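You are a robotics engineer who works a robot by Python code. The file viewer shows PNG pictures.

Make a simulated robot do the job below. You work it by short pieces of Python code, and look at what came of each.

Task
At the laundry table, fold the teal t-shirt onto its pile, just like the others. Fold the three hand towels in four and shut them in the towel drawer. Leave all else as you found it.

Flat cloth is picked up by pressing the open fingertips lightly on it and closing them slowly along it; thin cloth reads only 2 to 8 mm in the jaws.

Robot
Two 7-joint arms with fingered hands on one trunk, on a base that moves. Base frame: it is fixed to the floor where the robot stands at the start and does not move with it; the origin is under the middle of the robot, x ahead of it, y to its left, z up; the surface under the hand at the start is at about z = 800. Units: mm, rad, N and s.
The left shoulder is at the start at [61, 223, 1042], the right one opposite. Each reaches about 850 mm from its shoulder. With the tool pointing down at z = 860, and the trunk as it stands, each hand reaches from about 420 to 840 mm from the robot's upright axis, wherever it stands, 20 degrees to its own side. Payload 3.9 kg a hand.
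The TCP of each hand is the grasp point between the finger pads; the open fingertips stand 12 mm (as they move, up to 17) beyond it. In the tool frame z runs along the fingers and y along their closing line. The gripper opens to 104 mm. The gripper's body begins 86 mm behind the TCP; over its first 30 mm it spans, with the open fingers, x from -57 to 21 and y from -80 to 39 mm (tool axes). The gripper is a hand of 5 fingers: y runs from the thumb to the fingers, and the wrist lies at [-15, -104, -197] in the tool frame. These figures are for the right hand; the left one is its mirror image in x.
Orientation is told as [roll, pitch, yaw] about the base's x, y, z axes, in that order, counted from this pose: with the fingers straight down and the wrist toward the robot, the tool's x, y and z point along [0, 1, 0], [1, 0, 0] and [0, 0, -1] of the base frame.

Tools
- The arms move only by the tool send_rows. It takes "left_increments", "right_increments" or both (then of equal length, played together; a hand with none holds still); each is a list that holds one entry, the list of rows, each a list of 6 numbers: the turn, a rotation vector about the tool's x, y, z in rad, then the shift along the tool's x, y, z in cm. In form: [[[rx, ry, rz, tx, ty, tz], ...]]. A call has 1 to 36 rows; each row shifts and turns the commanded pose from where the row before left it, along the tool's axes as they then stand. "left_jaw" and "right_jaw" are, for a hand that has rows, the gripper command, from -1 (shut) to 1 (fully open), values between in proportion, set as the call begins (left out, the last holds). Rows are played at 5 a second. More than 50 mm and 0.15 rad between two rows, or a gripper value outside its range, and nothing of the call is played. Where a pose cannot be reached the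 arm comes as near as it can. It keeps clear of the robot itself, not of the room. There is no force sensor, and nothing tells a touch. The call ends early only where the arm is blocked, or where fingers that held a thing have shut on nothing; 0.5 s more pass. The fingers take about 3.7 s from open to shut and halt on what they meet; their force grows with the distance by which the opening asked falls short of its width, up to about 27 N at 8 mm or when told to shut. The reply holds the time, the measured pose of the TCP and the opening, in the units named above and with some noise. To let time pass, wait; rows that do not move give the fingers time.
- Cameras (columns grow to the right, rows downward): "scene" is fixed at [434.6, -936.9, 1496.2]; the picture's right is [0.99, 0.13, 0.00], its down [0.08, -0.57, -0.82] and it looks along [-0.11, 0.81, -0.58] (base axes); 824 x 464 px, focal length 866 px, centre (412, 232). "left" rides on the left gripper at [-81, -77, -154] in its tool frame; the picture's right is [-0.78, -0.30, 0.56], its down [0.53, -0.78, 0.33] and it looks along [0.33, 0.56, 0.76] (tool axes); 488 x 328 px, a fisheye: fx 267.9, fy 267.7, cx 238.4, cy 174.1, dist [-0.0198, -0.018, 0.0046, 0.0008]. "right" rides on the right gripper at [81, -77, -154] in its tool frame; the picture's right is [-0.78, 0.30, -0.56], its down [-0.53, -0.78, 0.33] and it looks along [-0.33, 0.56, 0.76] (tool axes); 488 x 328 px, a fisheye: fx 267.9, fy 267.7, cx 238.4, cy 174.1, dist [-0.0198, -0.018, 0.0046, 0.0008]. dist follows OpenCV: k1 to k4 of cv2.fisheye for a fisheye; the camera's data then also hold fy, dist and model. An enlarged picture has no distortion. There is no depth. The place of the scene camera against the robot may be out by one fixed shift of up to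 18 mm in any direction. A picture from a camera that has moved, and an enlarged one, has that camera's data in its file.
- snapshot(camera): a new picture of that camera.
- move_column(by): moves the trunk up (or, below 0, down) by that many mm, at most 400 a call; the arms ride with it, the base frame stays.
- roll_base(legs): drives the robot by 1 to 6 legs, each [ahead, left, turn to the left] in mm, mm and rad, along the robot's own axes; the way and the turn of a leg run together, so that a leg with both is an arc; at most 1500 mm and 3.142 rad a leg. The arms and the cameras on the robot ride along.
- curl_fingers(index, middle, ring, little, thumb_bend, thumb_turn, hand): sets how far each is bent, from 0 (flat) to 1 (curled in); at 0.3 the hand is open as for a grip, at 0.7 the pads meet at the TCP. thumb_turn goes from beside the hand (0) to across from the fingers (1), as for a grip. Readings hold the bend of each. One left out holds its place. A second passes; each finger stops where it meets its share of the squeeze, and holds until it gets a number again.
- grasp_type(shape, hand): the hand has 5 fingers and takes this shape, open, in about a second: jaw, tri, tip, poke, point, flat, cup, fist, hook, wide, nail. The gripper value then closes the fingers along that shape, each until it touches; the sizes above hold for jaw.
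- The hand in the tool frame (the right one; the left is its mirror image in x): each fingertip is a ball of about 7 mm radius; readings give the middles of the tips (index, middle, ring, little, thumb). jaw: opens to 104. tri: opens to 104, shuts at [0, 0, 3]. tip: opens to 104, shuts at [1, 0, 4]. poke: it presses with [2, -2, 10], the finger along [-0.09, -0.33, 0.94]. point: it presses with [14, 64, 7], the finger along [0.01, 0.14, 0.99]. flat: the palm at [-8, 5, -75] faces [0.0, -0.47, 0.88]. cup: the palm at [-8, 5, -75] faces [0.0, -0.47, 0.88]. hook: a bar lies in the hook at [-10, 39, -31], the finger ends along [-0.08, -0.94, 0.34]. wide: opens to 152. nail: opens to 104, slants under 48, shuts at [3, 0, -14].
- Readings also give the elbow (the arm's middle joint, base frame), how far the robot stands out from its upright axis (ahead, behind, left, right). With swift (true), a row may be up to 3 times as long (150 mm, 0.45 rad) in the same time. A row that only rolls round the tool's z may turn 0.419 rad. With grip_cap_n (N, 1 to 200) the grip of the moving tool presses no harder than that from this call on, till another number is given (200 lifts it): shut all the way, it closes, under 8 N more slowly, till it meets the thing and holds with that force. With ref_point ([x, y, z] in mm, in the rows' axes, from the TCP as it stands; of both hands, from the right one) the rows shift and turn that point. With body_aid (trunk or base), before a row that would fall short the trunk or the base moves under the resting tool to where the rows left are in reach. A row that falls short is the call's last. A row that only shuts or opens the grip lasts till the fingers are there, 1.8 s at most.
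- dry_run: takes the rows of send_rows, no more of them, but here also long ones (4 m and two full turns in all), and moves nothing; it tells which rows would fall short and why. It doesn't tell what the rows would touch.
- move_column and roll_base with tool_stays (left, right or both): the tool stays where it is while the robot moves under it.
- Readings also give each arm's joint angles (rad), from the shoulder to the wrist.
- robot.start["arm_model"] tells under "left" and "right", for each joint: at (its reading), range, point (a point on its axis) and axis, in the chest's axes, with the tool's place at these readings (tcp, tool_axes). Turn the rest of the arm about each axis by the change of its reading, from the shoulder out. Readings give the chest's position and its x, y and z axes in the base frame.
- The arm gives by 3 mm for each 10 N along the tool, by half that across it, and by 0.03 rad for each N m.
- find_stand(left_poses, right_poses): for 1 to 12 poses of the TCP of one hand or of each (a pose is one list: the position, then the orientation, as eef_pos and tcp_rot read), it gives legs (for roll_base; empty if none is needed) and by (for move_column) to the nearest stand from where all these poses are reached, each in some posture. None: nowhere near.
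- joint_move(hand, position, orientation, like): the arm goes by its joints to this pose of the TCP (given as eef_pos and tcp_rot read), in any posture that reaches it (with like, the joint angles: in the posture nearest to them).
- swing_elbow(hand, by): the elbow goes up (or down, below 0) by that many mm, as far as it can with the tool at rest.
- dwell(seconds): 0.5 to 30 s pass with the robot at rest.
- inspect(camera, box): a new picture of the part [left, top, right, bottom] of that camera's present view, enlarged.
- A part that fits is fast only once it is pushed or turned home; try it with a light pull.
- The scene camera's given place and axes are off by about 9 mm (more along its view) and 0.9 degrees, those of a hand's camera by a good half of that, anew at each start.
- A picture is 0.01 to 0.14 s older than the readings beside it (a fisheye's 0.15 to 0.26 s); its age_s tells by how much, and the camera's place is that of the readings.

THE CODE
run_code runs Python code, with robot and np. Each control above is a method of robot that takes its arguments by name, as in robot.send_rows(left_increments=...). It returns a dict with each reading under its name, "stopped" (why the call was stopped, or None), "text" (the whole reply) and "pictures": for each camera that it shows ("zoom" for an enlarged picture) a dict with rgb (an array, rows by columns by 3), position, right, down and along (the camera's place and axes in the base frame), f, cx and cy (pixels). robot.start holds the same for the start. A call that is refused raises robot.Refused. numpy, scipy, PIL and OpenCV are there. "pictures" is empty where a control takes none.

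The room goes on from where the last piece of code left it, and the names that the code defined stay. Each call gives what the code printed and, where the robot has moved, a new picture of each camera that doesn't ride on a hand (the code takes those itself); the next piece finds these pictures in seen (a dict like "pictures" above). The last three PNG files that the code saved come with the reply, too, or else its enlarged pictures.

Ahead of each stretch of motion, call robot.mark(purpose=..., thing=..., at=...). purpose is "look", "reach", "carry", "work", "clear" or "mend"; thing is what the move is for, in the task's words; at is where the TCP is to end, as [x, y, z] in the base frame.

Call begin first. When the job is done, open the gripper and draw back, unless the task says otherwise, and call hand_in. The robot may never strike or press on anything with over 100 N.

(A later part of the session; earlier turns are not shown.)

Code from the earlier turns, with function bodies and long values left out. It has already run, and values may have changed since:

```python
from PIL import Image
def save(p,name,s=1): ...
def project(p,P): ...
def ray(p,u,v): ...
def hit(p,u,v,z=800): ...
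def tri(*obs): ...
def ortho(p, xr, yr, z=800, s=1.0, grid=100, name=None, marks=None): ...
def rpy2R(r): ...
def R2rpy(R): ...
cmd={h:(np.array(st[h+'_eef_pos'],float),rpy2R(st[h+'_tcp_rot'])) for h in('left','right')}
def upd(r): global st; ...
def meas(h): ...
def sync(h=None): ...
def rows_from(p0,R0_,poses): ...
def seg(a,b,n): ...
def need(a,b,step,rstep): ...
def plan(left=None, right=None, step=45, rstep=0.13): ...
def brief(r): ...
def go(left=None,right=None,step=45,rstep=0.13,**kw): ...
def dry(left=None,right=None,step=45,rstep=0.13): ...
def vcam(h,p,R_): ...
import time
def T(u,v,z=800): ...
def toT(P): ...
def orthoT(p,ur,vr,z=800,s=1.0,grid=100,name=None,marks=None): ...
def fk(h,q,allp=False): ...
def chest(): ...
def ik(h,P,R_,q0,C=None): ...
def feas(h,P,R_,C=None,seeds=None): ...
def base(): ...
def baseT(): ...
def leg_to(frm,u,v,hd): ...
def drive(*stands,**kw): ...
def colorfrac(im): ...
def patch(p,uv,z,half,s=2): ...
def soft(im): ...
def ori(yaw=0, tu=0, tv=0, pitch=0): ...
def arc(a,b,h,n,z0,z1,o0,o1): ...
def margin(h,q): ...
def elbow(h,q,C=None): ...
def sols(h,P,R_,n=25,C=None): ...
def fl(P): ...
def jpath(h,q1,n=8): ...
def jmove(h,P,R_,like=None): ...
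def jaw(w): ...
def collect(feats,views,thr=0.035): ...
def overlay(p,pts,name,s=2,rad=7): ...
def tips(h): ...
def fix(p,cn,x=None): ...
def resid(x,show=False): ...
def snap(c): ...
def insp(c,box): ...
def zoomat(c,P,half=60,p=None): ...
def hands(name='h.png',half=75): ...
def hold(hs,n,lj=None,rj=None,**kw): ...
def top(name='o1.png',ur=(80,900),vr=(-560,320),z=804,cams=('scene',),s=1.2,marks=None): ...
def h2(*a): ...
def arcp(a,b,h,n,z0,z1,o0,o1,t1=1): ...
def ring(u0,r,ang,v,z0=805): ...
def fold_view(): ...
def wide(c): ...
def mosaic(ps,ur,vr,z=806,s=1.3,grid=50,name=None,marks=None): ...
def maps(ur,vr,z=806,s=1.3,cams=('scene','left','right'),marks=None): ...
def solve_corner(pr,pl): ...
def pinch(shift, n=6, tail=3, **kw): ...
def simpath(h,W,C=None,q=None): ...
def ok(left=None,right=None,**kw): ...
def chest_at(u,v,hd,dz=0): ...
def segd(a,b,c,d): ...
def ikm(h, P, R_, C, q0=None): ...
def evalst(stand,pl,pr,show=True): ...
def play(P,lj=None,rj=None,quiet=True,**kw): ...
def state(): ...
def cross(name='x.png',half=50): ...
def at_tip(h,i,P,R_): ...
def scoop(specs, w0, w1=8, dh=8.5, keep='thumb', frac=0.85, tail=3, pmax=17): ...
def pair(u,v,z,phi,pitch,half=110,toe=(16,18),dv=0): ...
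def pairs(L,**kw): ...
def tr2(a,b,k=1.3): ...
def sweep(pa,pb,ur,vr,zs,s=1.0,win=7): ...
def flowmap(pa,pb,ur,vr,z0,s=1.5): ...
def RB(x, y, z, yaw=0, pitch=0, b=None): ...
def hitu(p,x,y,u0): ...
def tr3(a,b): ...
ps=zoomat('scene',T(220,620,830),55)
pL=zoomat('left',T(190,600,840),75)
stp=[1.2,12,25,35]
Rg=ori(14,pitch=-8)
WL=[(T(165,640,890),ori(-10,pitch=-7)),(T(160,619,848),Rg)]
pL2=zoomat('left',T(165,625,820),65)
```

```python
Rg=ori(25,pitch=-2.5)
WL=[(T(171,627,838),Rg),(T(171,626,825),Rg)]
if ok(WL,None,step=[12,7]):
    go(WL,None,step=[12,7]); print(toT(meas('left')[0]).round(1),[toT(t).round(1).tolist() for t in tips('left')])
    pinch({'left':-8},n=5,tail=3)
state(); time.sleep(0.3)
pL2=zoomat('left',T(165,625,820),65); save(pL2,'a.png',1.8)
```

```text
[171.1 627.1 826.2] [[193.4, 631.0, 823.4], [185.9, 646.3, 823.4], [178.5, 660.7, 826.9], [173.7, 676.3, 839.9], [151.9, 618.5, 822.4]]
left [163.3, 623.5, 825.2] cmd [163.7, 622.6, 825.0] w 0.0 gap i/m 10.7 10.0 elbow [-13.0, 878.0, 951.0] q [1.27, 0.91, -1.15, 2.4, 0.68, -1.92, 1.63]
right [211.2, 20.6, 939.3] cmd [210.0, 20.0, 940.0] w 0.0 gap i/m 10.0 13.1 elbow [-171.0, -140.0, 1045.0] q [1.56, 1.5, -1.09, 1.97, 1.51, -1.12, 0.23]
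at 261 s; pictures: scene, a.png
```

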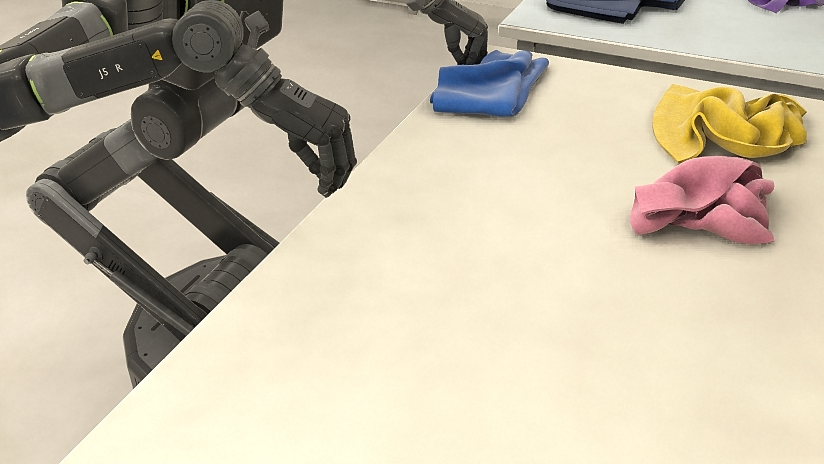

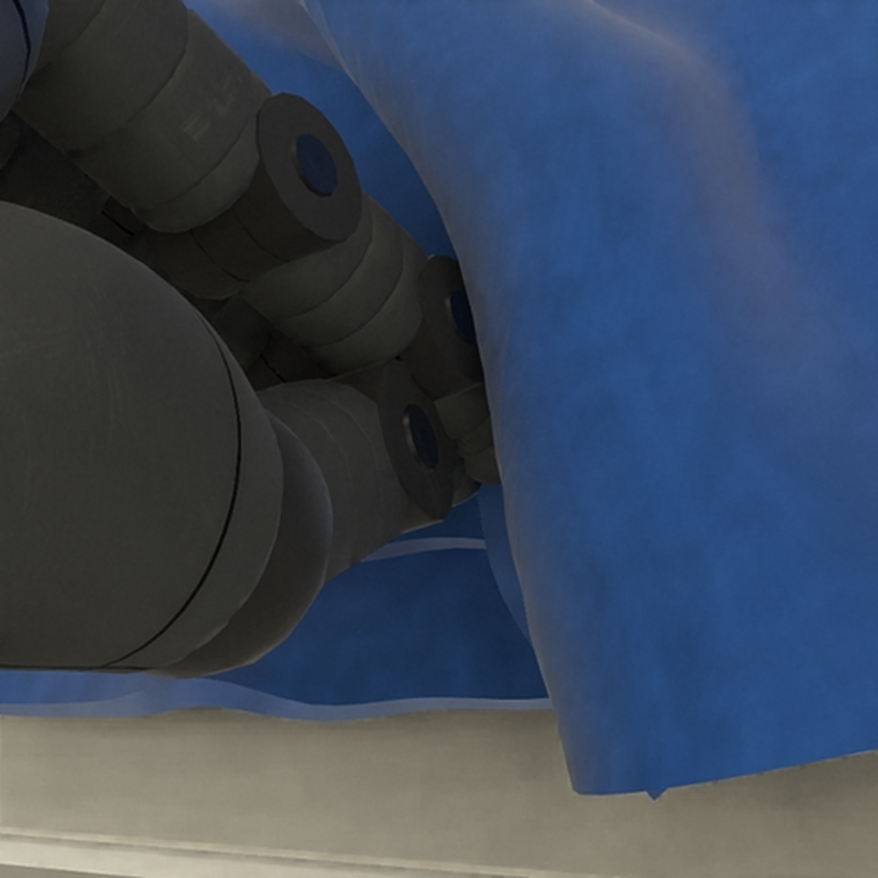

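```python
WL=[(T(166,628,842),Rg),(T(175,660,880),ori(0,pitch=-3))]
if ok(WL,None,step=[10,25]): go(WL,None,step=[10,25],lj=jaw(34))
state(); time.sleep(0.3)
pL2=zoomat('left',T(175,625,820),80); save(pL2,'a.png',1.8); save(zoomat('scene',T(220,620,830),55),'b.png',1.5)
mosaic(wide('left')[::-1],(90,330),(450,800),z=816,s=2.5,name='c.png');
```

```text
left [174.5, 660.9, 880.3] cmd [175.0, 660.0, 880.0] w 35.0 gap i/m 49.2 48.8 elbow [-88.0, 935.0, 1009.0] q [1.39, 1.23, -1.05, 2.38, 0.99, -1.45, 1.09]
right [211.0, 20.8, 939.4] cmd [210.0, 20.0, 940.0] w 0.4 gap i/m 9.2 10.7 elbow [-171.0, -140.0, 1045.0] q [1.56, 1.5, -1.09, 1.97, 1.51, -1.12, 0.23]
at 263 s; pictures: scene, a.png, b.png, c.png
```

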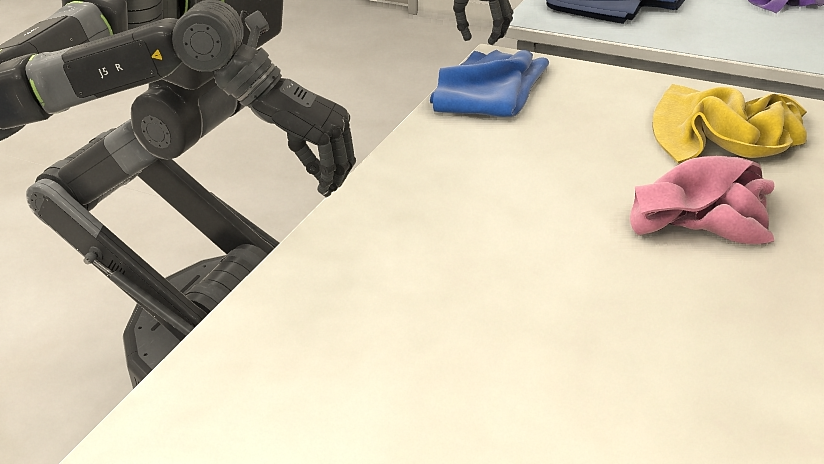

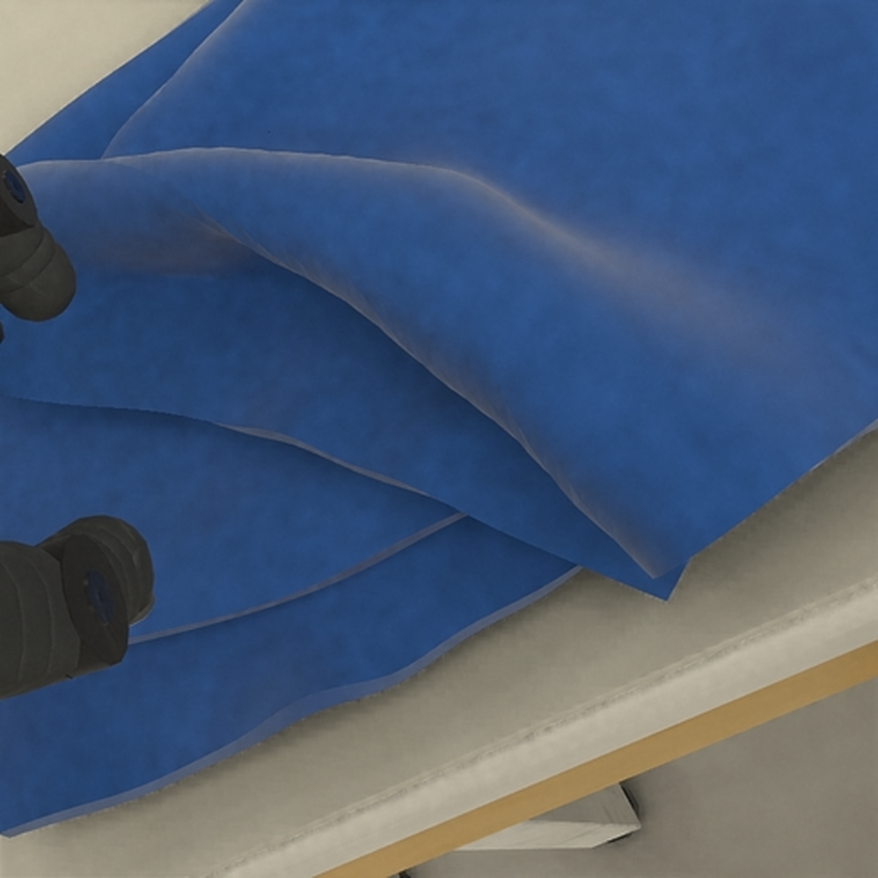

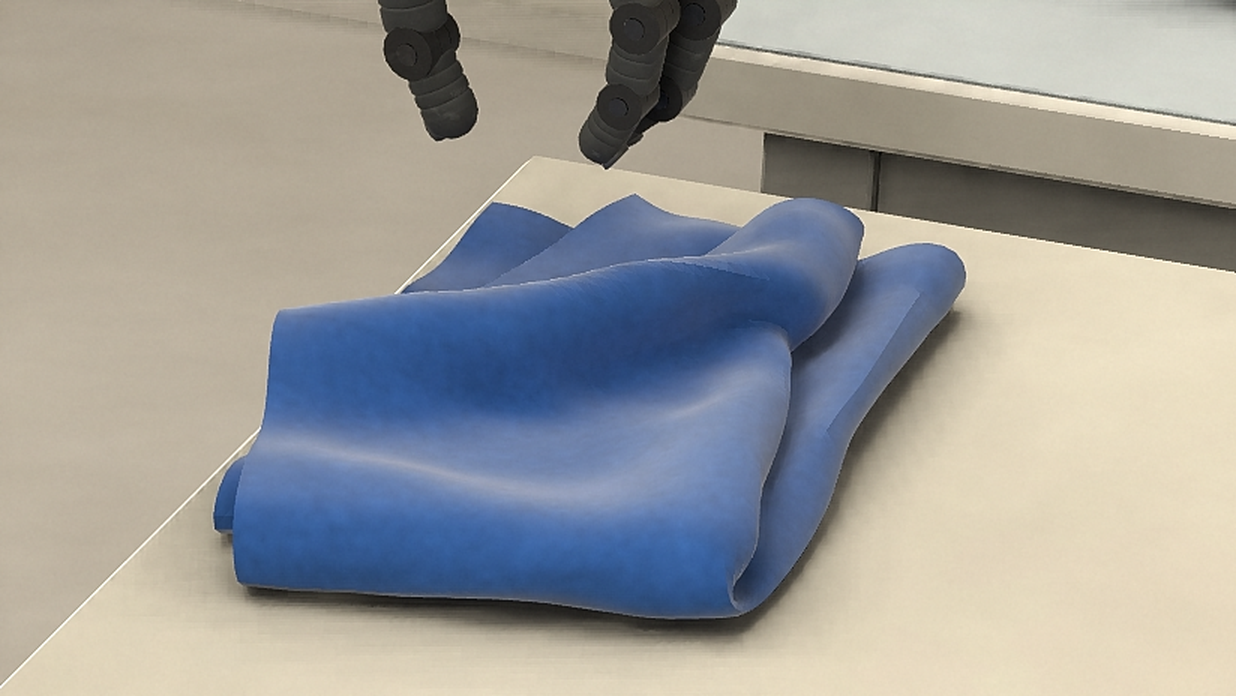

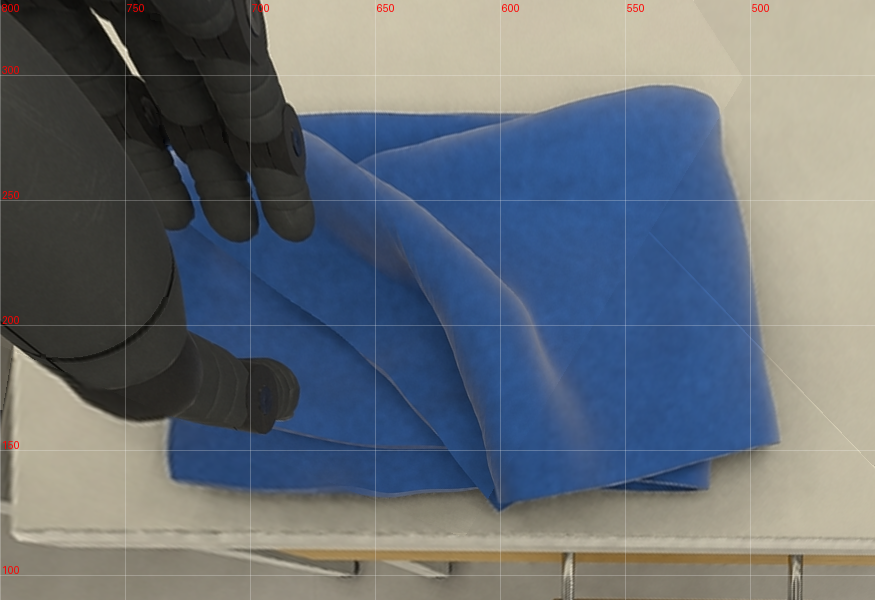

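```python
Rg=ori(36,pitch=-3)
WL=[(T(188,641,848),Rg),(T(188,639,835),Rg),(T(188,639,823),Rg)]
if ok(WL,None,step=[25,13,6]):
    go(WL,None,step=[25,13,6],lj=jaw(31)); print(toT(meas('left')[0]).round(1),[toT(t).round(1).tolist() for t in tips('left')])
    time.sleep(0.3); save(zoomat('left',T(185,635,820),65),'b.png',1.5)
    pinch({'left':-3},n=5,tail=3)
state(); time.sleep(0.3)
pL2=zoomat('left',T(185,635,820),65); save(pL2,'a.png',1.5)
```

```text
[187.7 639.5 824.4] [[210.2, 648.5, 822.0], [199.7, 661.0, 821.2], [191.1, 675.8, 825.6], [183.2, 688.3, 837.7], [168.1, 625.9, 819.2]]
left [186.4, 638.5, 825.0] cmd [185.6, 637.2, 823.0] w 0.0 gap i/m 15.4 15.6 elbow [4.0, 875.0, 991.0] q [1.5, 0.9, -1.38, 2.29, 0.77, -1.92, 1.85]
right [210.9, 20.3, 939.5] cmd [210.0, 20.0, 940.0] w 1.1 gap i/m 13.2 13.8 elbow [-171.0, -140.0, 1044.0] q [1.56, 1.5, -1.09, 1.97, 1.51, -1.12, 0.23]
at 269 s; pictures: scene, b.png, a.png
```

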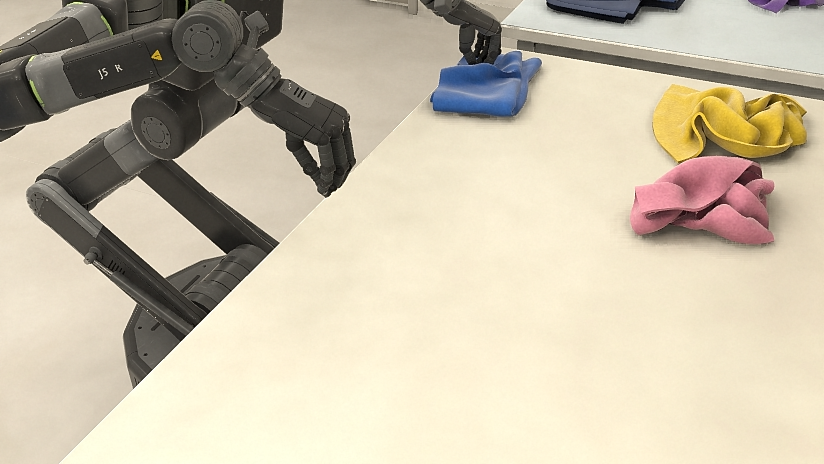

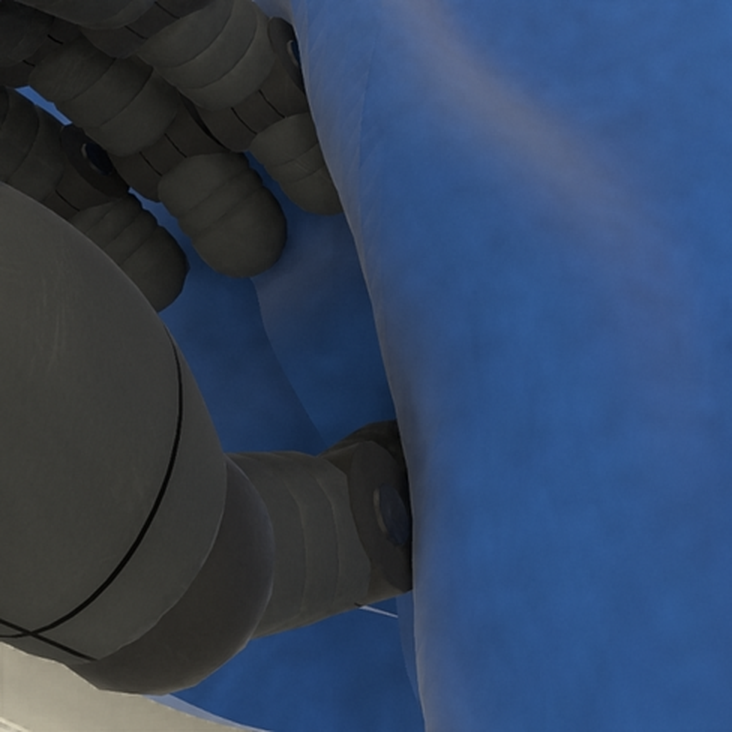

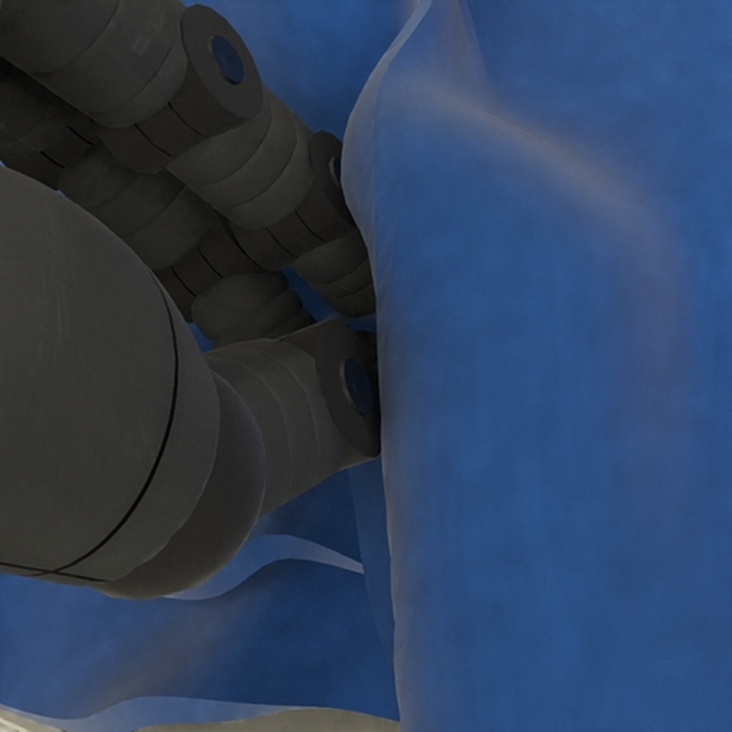

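```python
WL=[(T(186,642,840),ori(30,pitch=-3)),(T(188,660,862),ori(12,pitch=-3))]
if ok(WL,None,step=[10,15]): go(WL,None,step=[10,15])
state(); time.sleep(0.3)
save(snap('left'),'a.png',2); save(zoomat('scene',T(220,620,830),55),'b.png',1.5)
```

```text
left [187.9, 661.0, 862.0] cmd [188.0, 660.0, 862.0] w 0.0 gap i/m 15.6 16.2 elbow [-60.0, 924.0, 1017.0] q [1.54, 1.15, -1.29, 2.35, 0.88, -1.55, 1.35]
right [210.7, 20.6, 939.8] cmd [210.0, 20.0, 940.0] w 0.0 gap i/m 12.4 9.7 elbow [-171.0, -140.0, 1044.0] q [1.56, 1.5, -1.09, 1.97, 1.51, -1.12, 0.23]
at 270 s; pictures: scene, a.png, b.png
```

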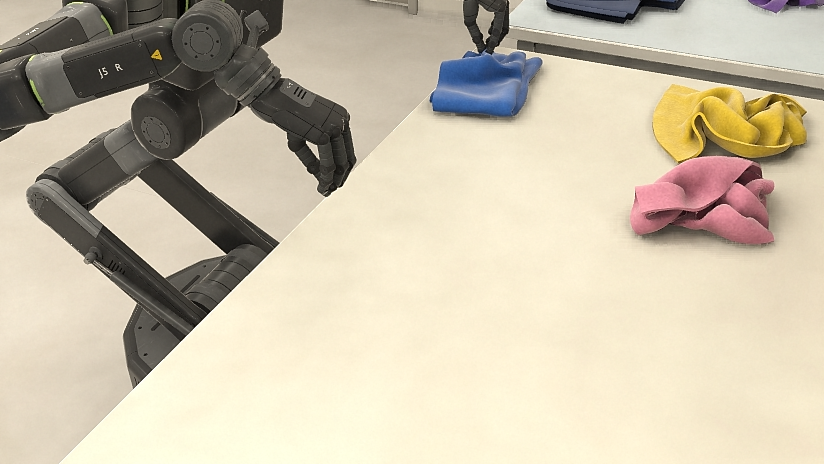

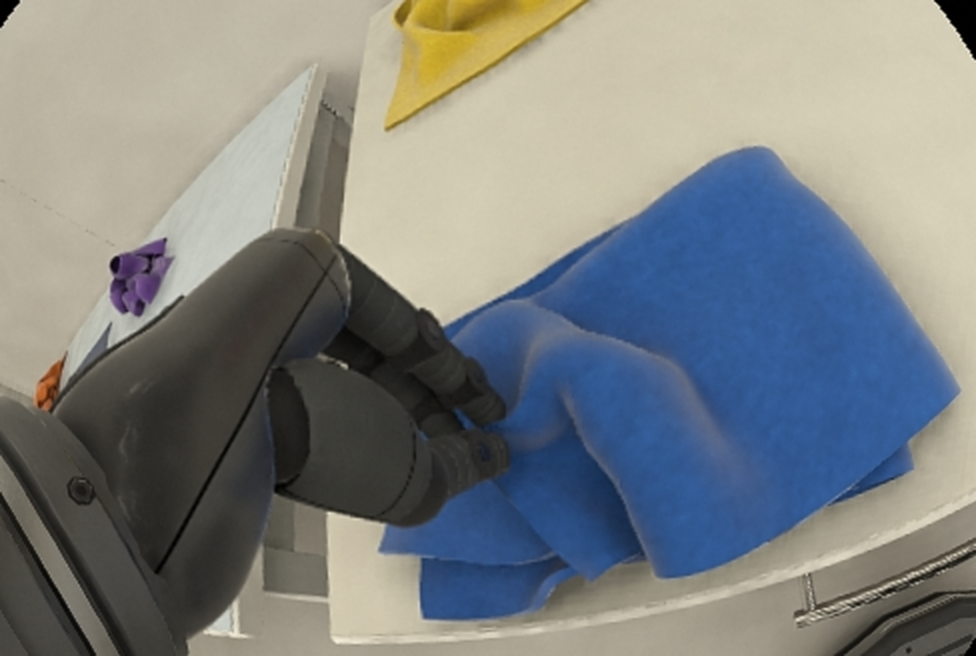

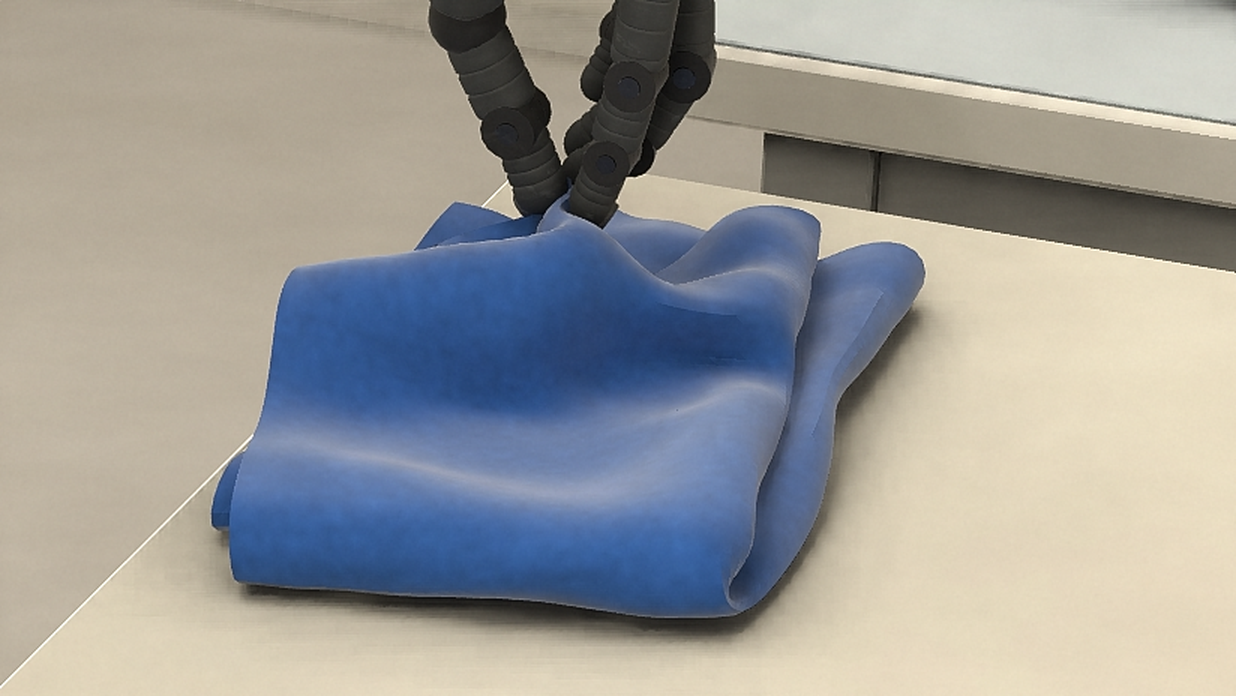

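```python
WL=[(T(186,700,858),ori(0,pitch=-3)),(T(182,728,846),ori(-8,pitch=-3))]
if ok(WL,None,step=[14,10]): go(WL,None,step=[14,10])
state(); time.sleep(0.3)
save(snap('left'),'a.png',2); save(zoomat('scene',T(220,620,830),55),'b.png',1.5)
mosaic(wide('left')[::-1],(90,330),(450,800),z=816,s=2.5,name='c.png');
```

```text
left [181.1, 729.2, 845.6] cmd [182.0, 728.0, 846.0] w 0.0 gap i/m 14.9 13.7 elbow [-162.0, 957.0, 1034.0] q [1.45, 1.48, -1.28, 2.26, 1.08, -1.04, 0.77]
right [210.5, 20.9, 939.9] cmd [210.0, 20.0, 940.0] w 0.0 gap i/m 9.8 10.6 elbow [-171.0, -140.0, 1044.0] q [1.56, 1.5, -1.09, 1.97, 1.51, -1.12, 0.23]
at 273 s; pictures: scene, a.png, b.png, c.png
```

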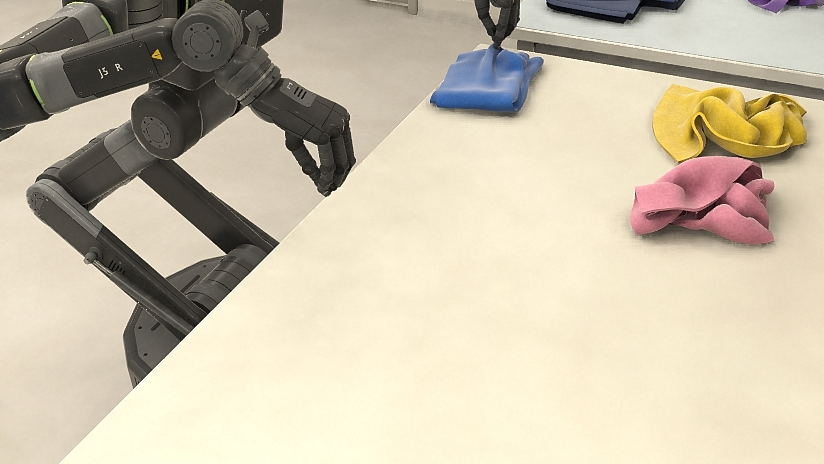

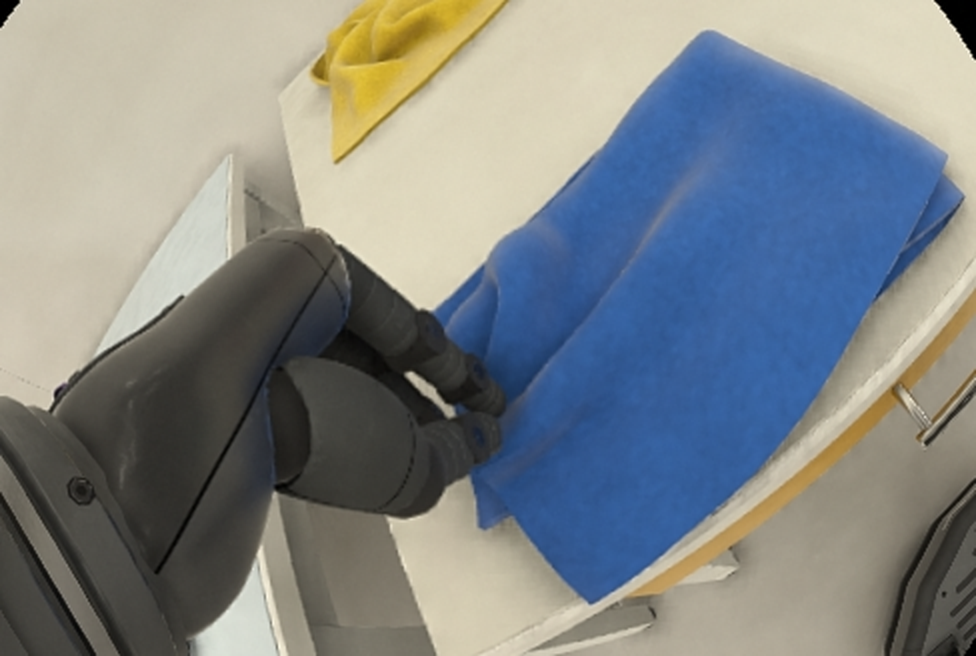

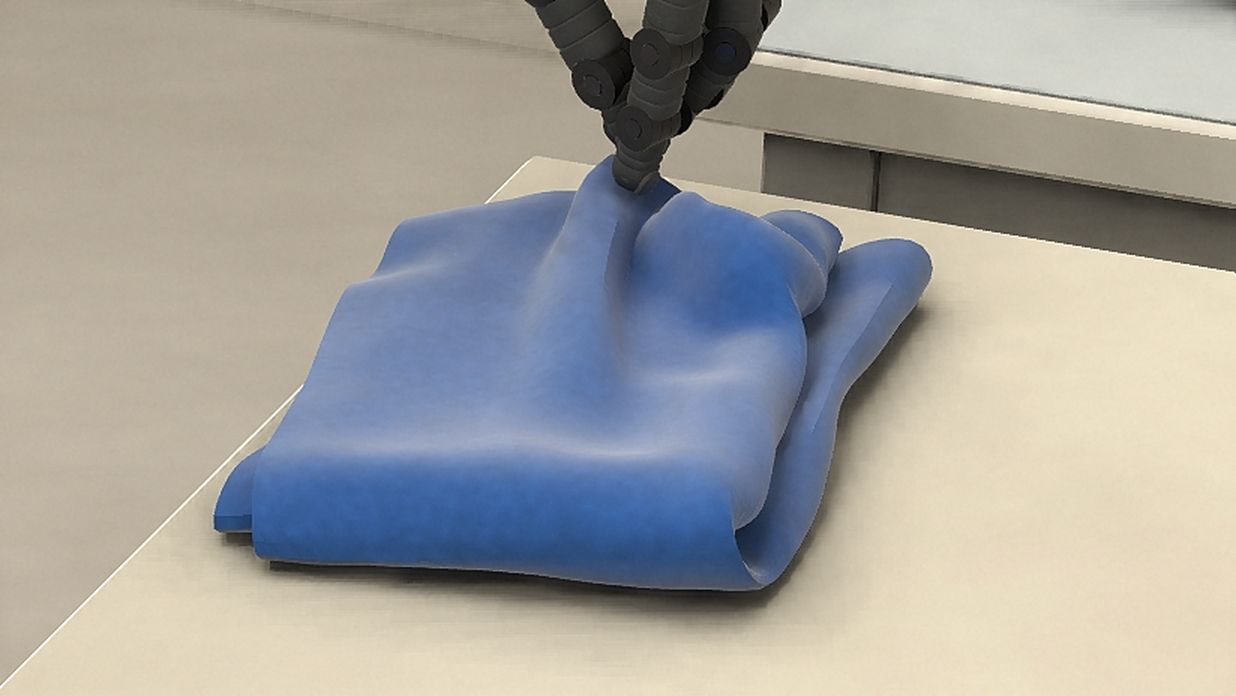

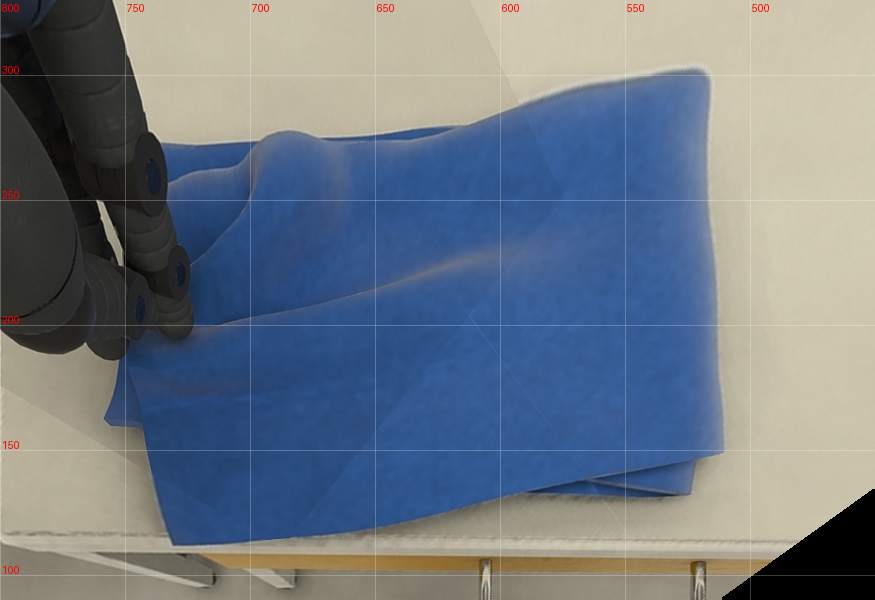

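```python
go([(T(198,731,838),ori(-8,pitch=-3))],None,step=8)
WL=[(T(198,731,840),ori(-8,pitch=-3)),(T(198,738,870),ori(-8,pitch=-3)),(T(215,790,930),ori(-10,pitch=-3))]
stp=[0.5,15,35]
if ok(WL,None,step=stp):
    robot.mark(purpose='clear',thing='blue hand towel',at=fl(WL[-1][0]))
    go(WL,None,step=stp,lj=jaw(34))
state(); time.sleep(0.3)
save(snap('left'),'a.png',2); save(zoomat('scene',T(220,620,830),55),'b.png',1.5)
mosaic(wide('left')[::-1],(90,330),(450,800),z=820,s=2.5,name='c.png');
```

```text
left [214.2, 790.9, 930.0] cmd [215.0, 790.0, 930.0] w 32.3 gap i/m 49.9 50.1 elbow [-159.0, 956.0, 1043.0] q [1.58, 1.48, -1.12, 1.99, 1.42, -1.17, 0.38]
right [210.6, 21.1, 940.0] cmd [210.0, 20.0, 940.0] w 1.9 gap i/m 14.6 13.4 elbow [-171.0, -140.0, 1044.0] q [1.56, 1.5, -1.09, 1.97, 1.51, -1.12, 0.23]
at 278 s; pictures: scene, a.png, b.png, c.png
```

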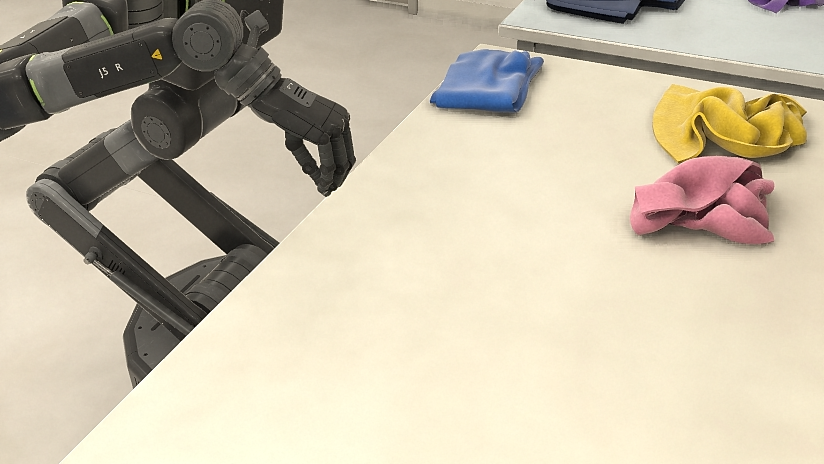

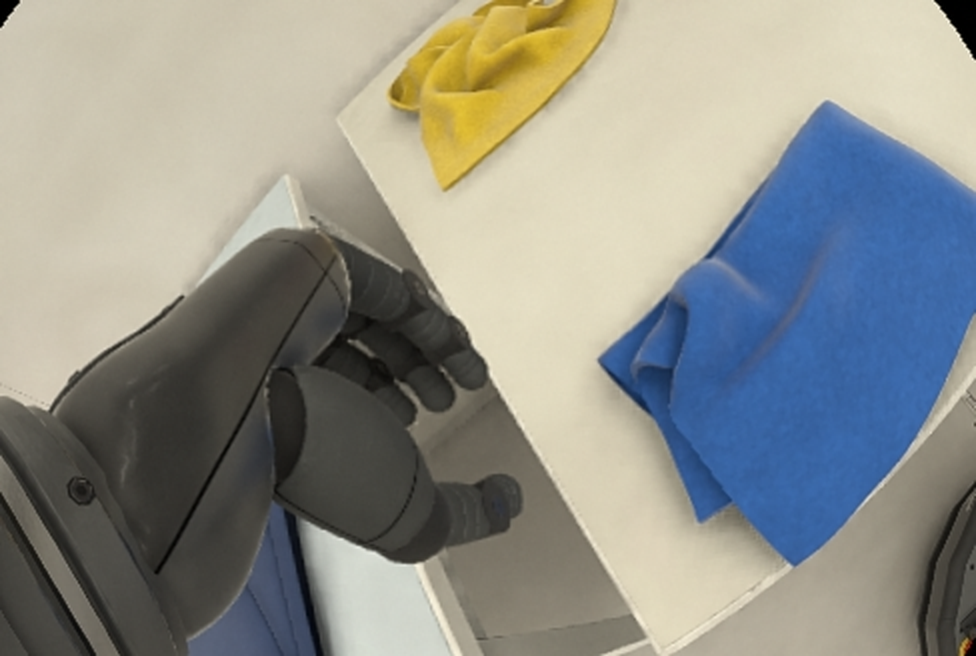

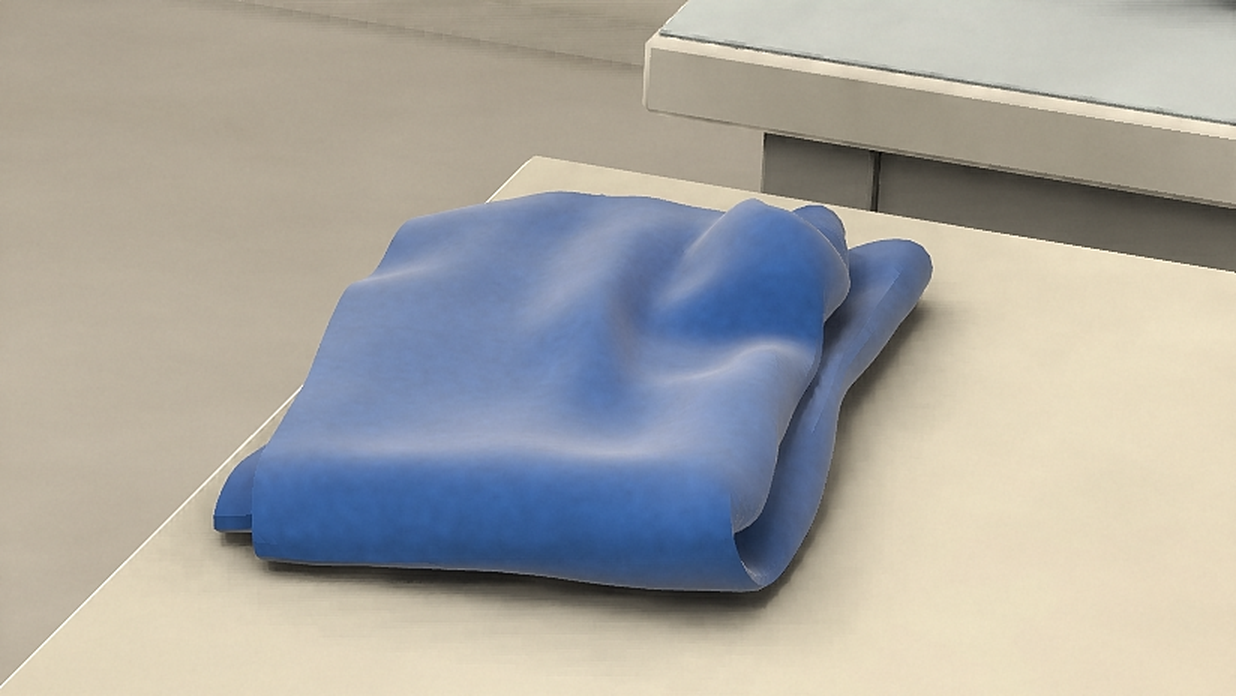

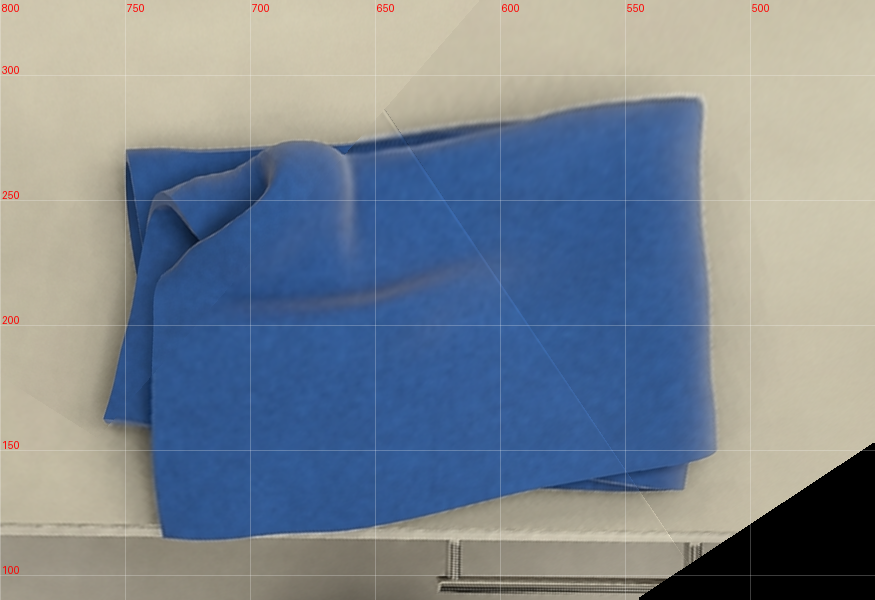

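```python
save(zoomat('scene',T(640,380,830),52),'a.png',1.7); save(zoomat('scene',T(640,630,830),52),'b.png',1.7)
a=zoomat('right',T(640,380,830),35); b=zoomat('left',T(640,630,830),42)
Image.fromarray(np.hstack([b['rgb'],a['rgb']]).astype('uint8')).resize((1464,732),Image.LANCZOS).save('c.png')
```

```text
at 278 s; pictures: a.png, b.png, c.png
```

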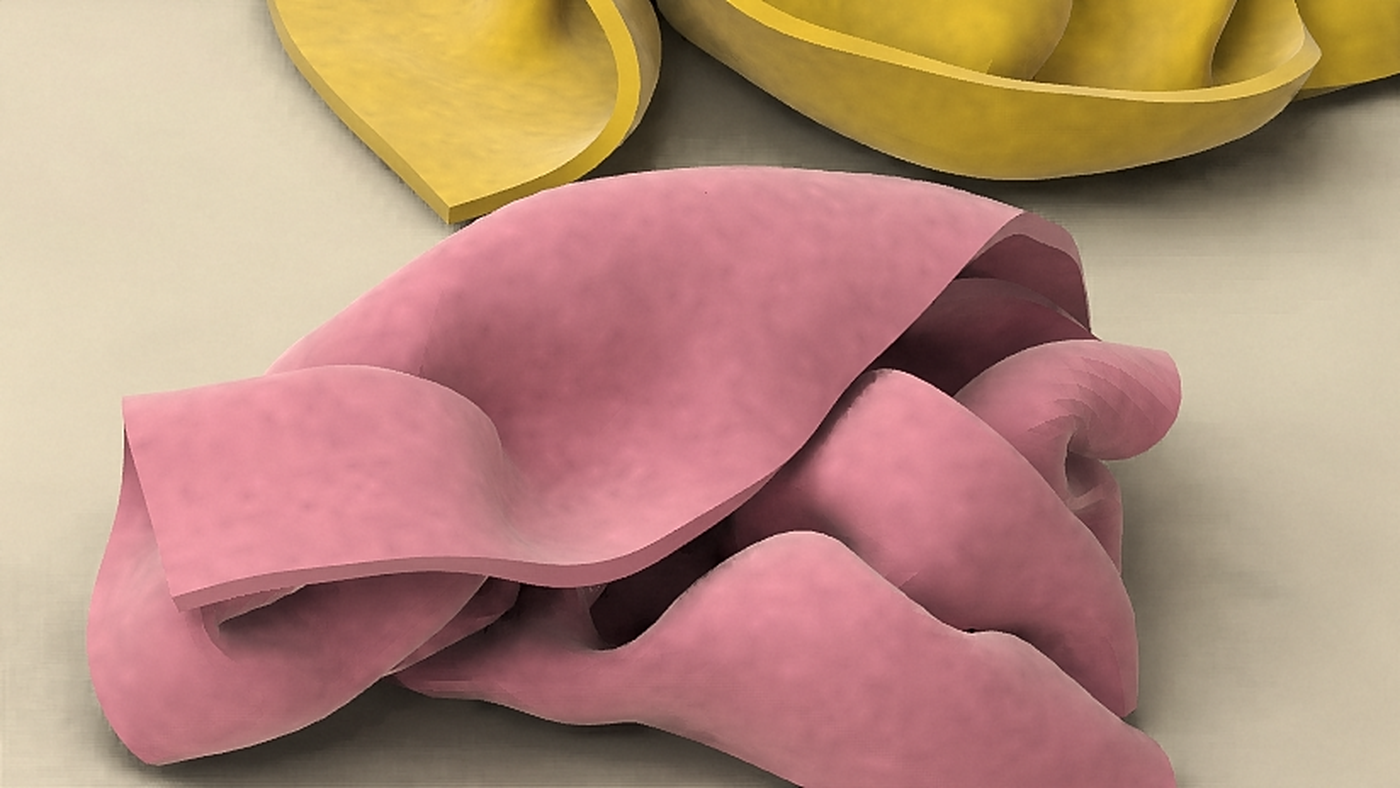

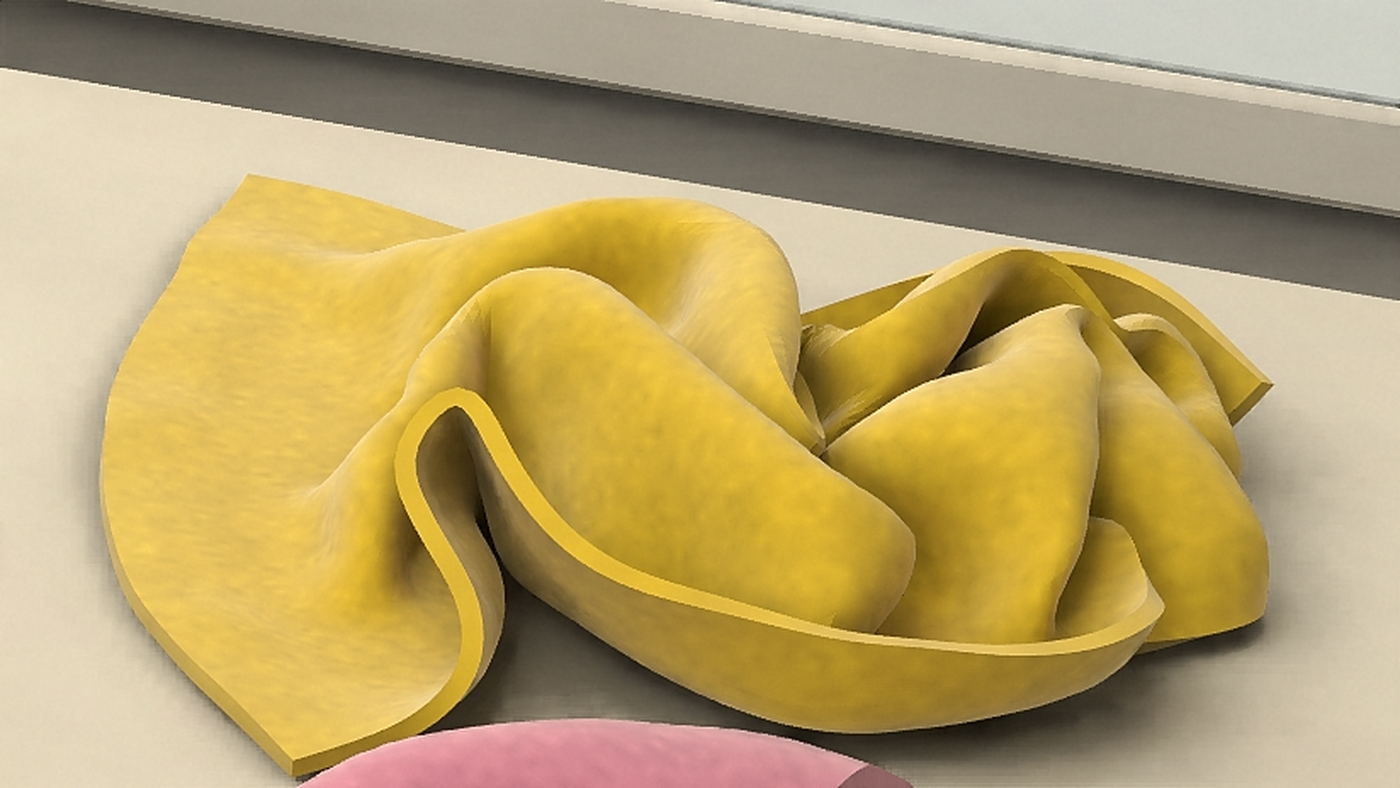

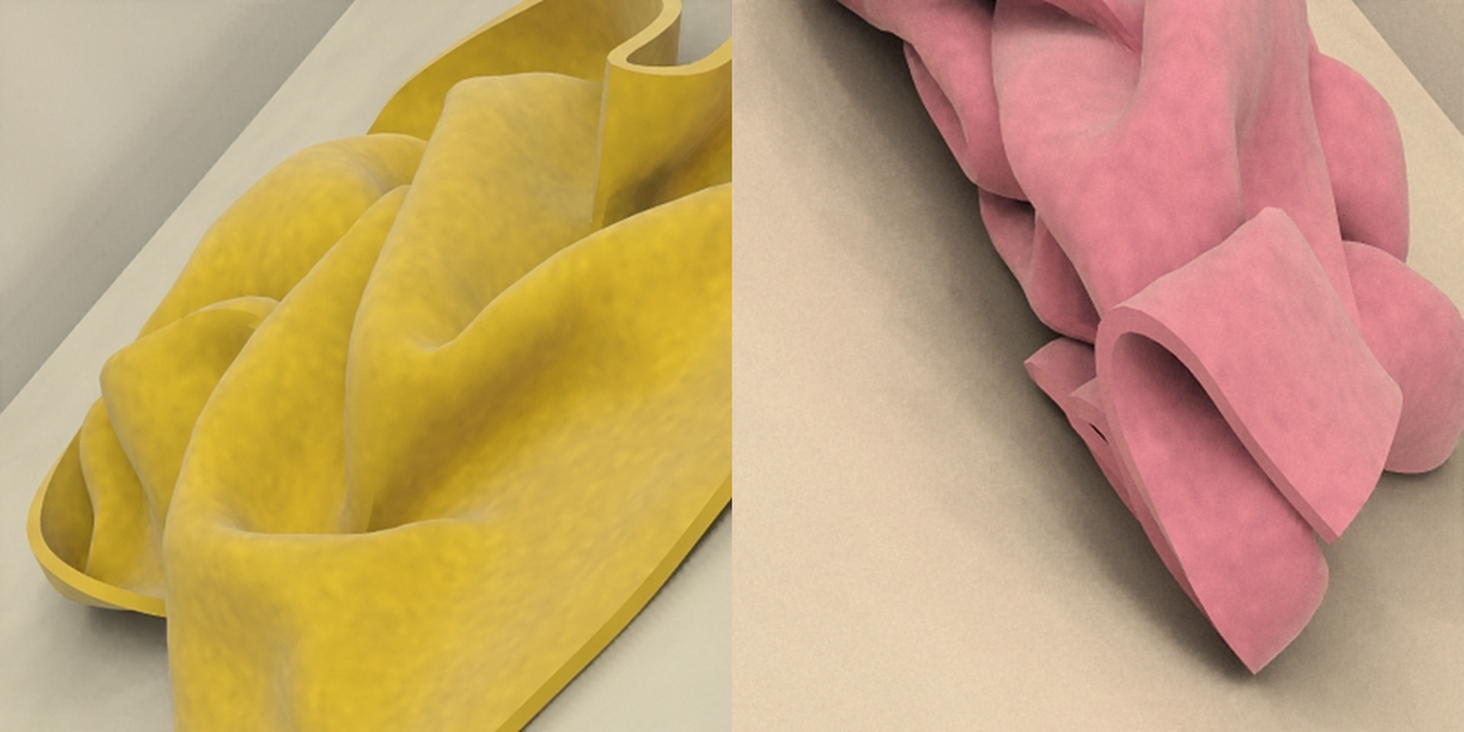

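```python
ps=zoomat('scene',T(640,380,830),52); pr=zoomat('right',T(640,380,830),35)
def tsr(a,b): X,e=tri((ps,a[0]/1.7,a[1]/1.7),(pr,(b[0]-732)/1.5,b[1]/1.5)); return toT(X).round(),e
print('A',tsr((174,597),(1338,531))); print('loop top',tsr((123,399),(1125,310))); print('low point',tsr((155,765),(1256,674)))
print('edge pt',tsr((440,557),(1400,385))); print('roll',tsr((350,366),(1272,208)))
save(zoomat('left',T(640,400,830),38),'a.png',1.8)
```

```text
A (array([564., 254., 841.]), [0.0, 0.0])
loop top (array([543., 303., 849.]), [0.4, 0.4])
low point (array([565., 255., 803.]), [0.5, 0.5])
edge pt (array([607., 273., 851.]), [1.7, 1.7])
roll (array([582., 304., 867.]), [0.7, 0.7])
at 278 s; pictures: a.png
```

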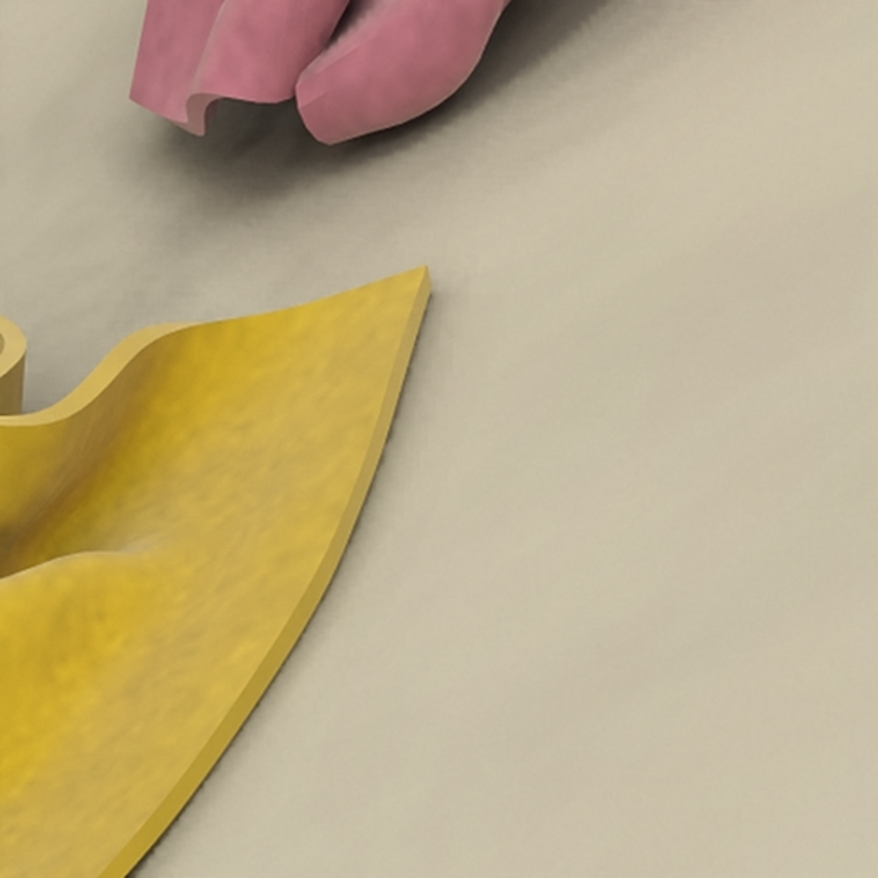

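```python
Rg=ori(23,pitch=-52)
d=np.array([np.cos(np.radians(23)),np.sin(np.radians(23))]); G=np.array([570,279])
WR=[(T(400,170,910),ori(20,pitch=-35)),(T(*(G-55*d),856),Rg)]
for h,P,R_ in[('right',T(*G,850),Rg),('right',T(330,200,1390),ori(10,pitch=-60)),('right',T(450,230,1100),ori(15,pitch=-55))]:
    evalst(tuple(baseT().round()),cmd['left'],(P,R_))
if ok(None,WR+[(T(*G,850),Rg)],step=[45,30,12]):
    robot.mark(purpose='reach',thing='pink hand towel',at=fl(T(*G,850)))
    go(None,WR,step=[45,30],rj=jaw(32))
state(); time.sleep(0.3); print([toT(t).round(1).tolist() for t in tips('right')])
pr=zoomat('right',T(560,275,840),50); ps=zoomat('scene',T(540,270,840),45); save(pr,'a.png',1.5); save(ps,'b.png',1.5)
```

```text
(np.float64(-269.0), np.float64(409.0), np.float64(-0.0)) l e0 m0.52(j4) q4 1.99 elb[-160, 957, 1058] r e0 m0.70(j4) q4 0.73 elb[91, 90, 952] gap 446
(np.float64(-269.0), np.float64(409.0), np.float64(-0.0)) l e0 m0.52(j4) q4 1.99 elb[-160, 957, 1058] r e0 m0.84(j1) q4 1.53 elb[29, -10, 1152] gap 446
(np.float64(-269.0), np.float64(409.0), np.float64(-0.0)) l e0 m0.52(j4) q4 1.99 elb[-160, 957, 1058] r e0 m0.87(j4) q4 1.65 elb[24, -43, 1059] gap 446
left [214.3, 791.6, 929.6] cmd [215.0, 790.0, 930.0] w 32.3 gap i/m 49.9 50.1 elbow [-160.0, 956.0, 1044.0] q [1.58, 1.48, -1.12, 2.0, 1.42, -1.17, 0.38]
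right [519.9, 258.9, 856.8] cmd [519.4, 257.5, 856.0] w 32.3 gap i/m 47.4 48.3 elbow [43.0, 41.0, 895.0] q [1.18, 0.51, -0.96, 1.13, 0.33, -0.08, 0.67]
[[534.0, 271.5, 872.1], [540.1, 255.4, 872.7], [544.7, 239.2, 875.6], [542.2, 223.9, 885.0], [509.1, 254.1, 835.7]]
at 282 s; pictures: scene, a.png, b.png
```

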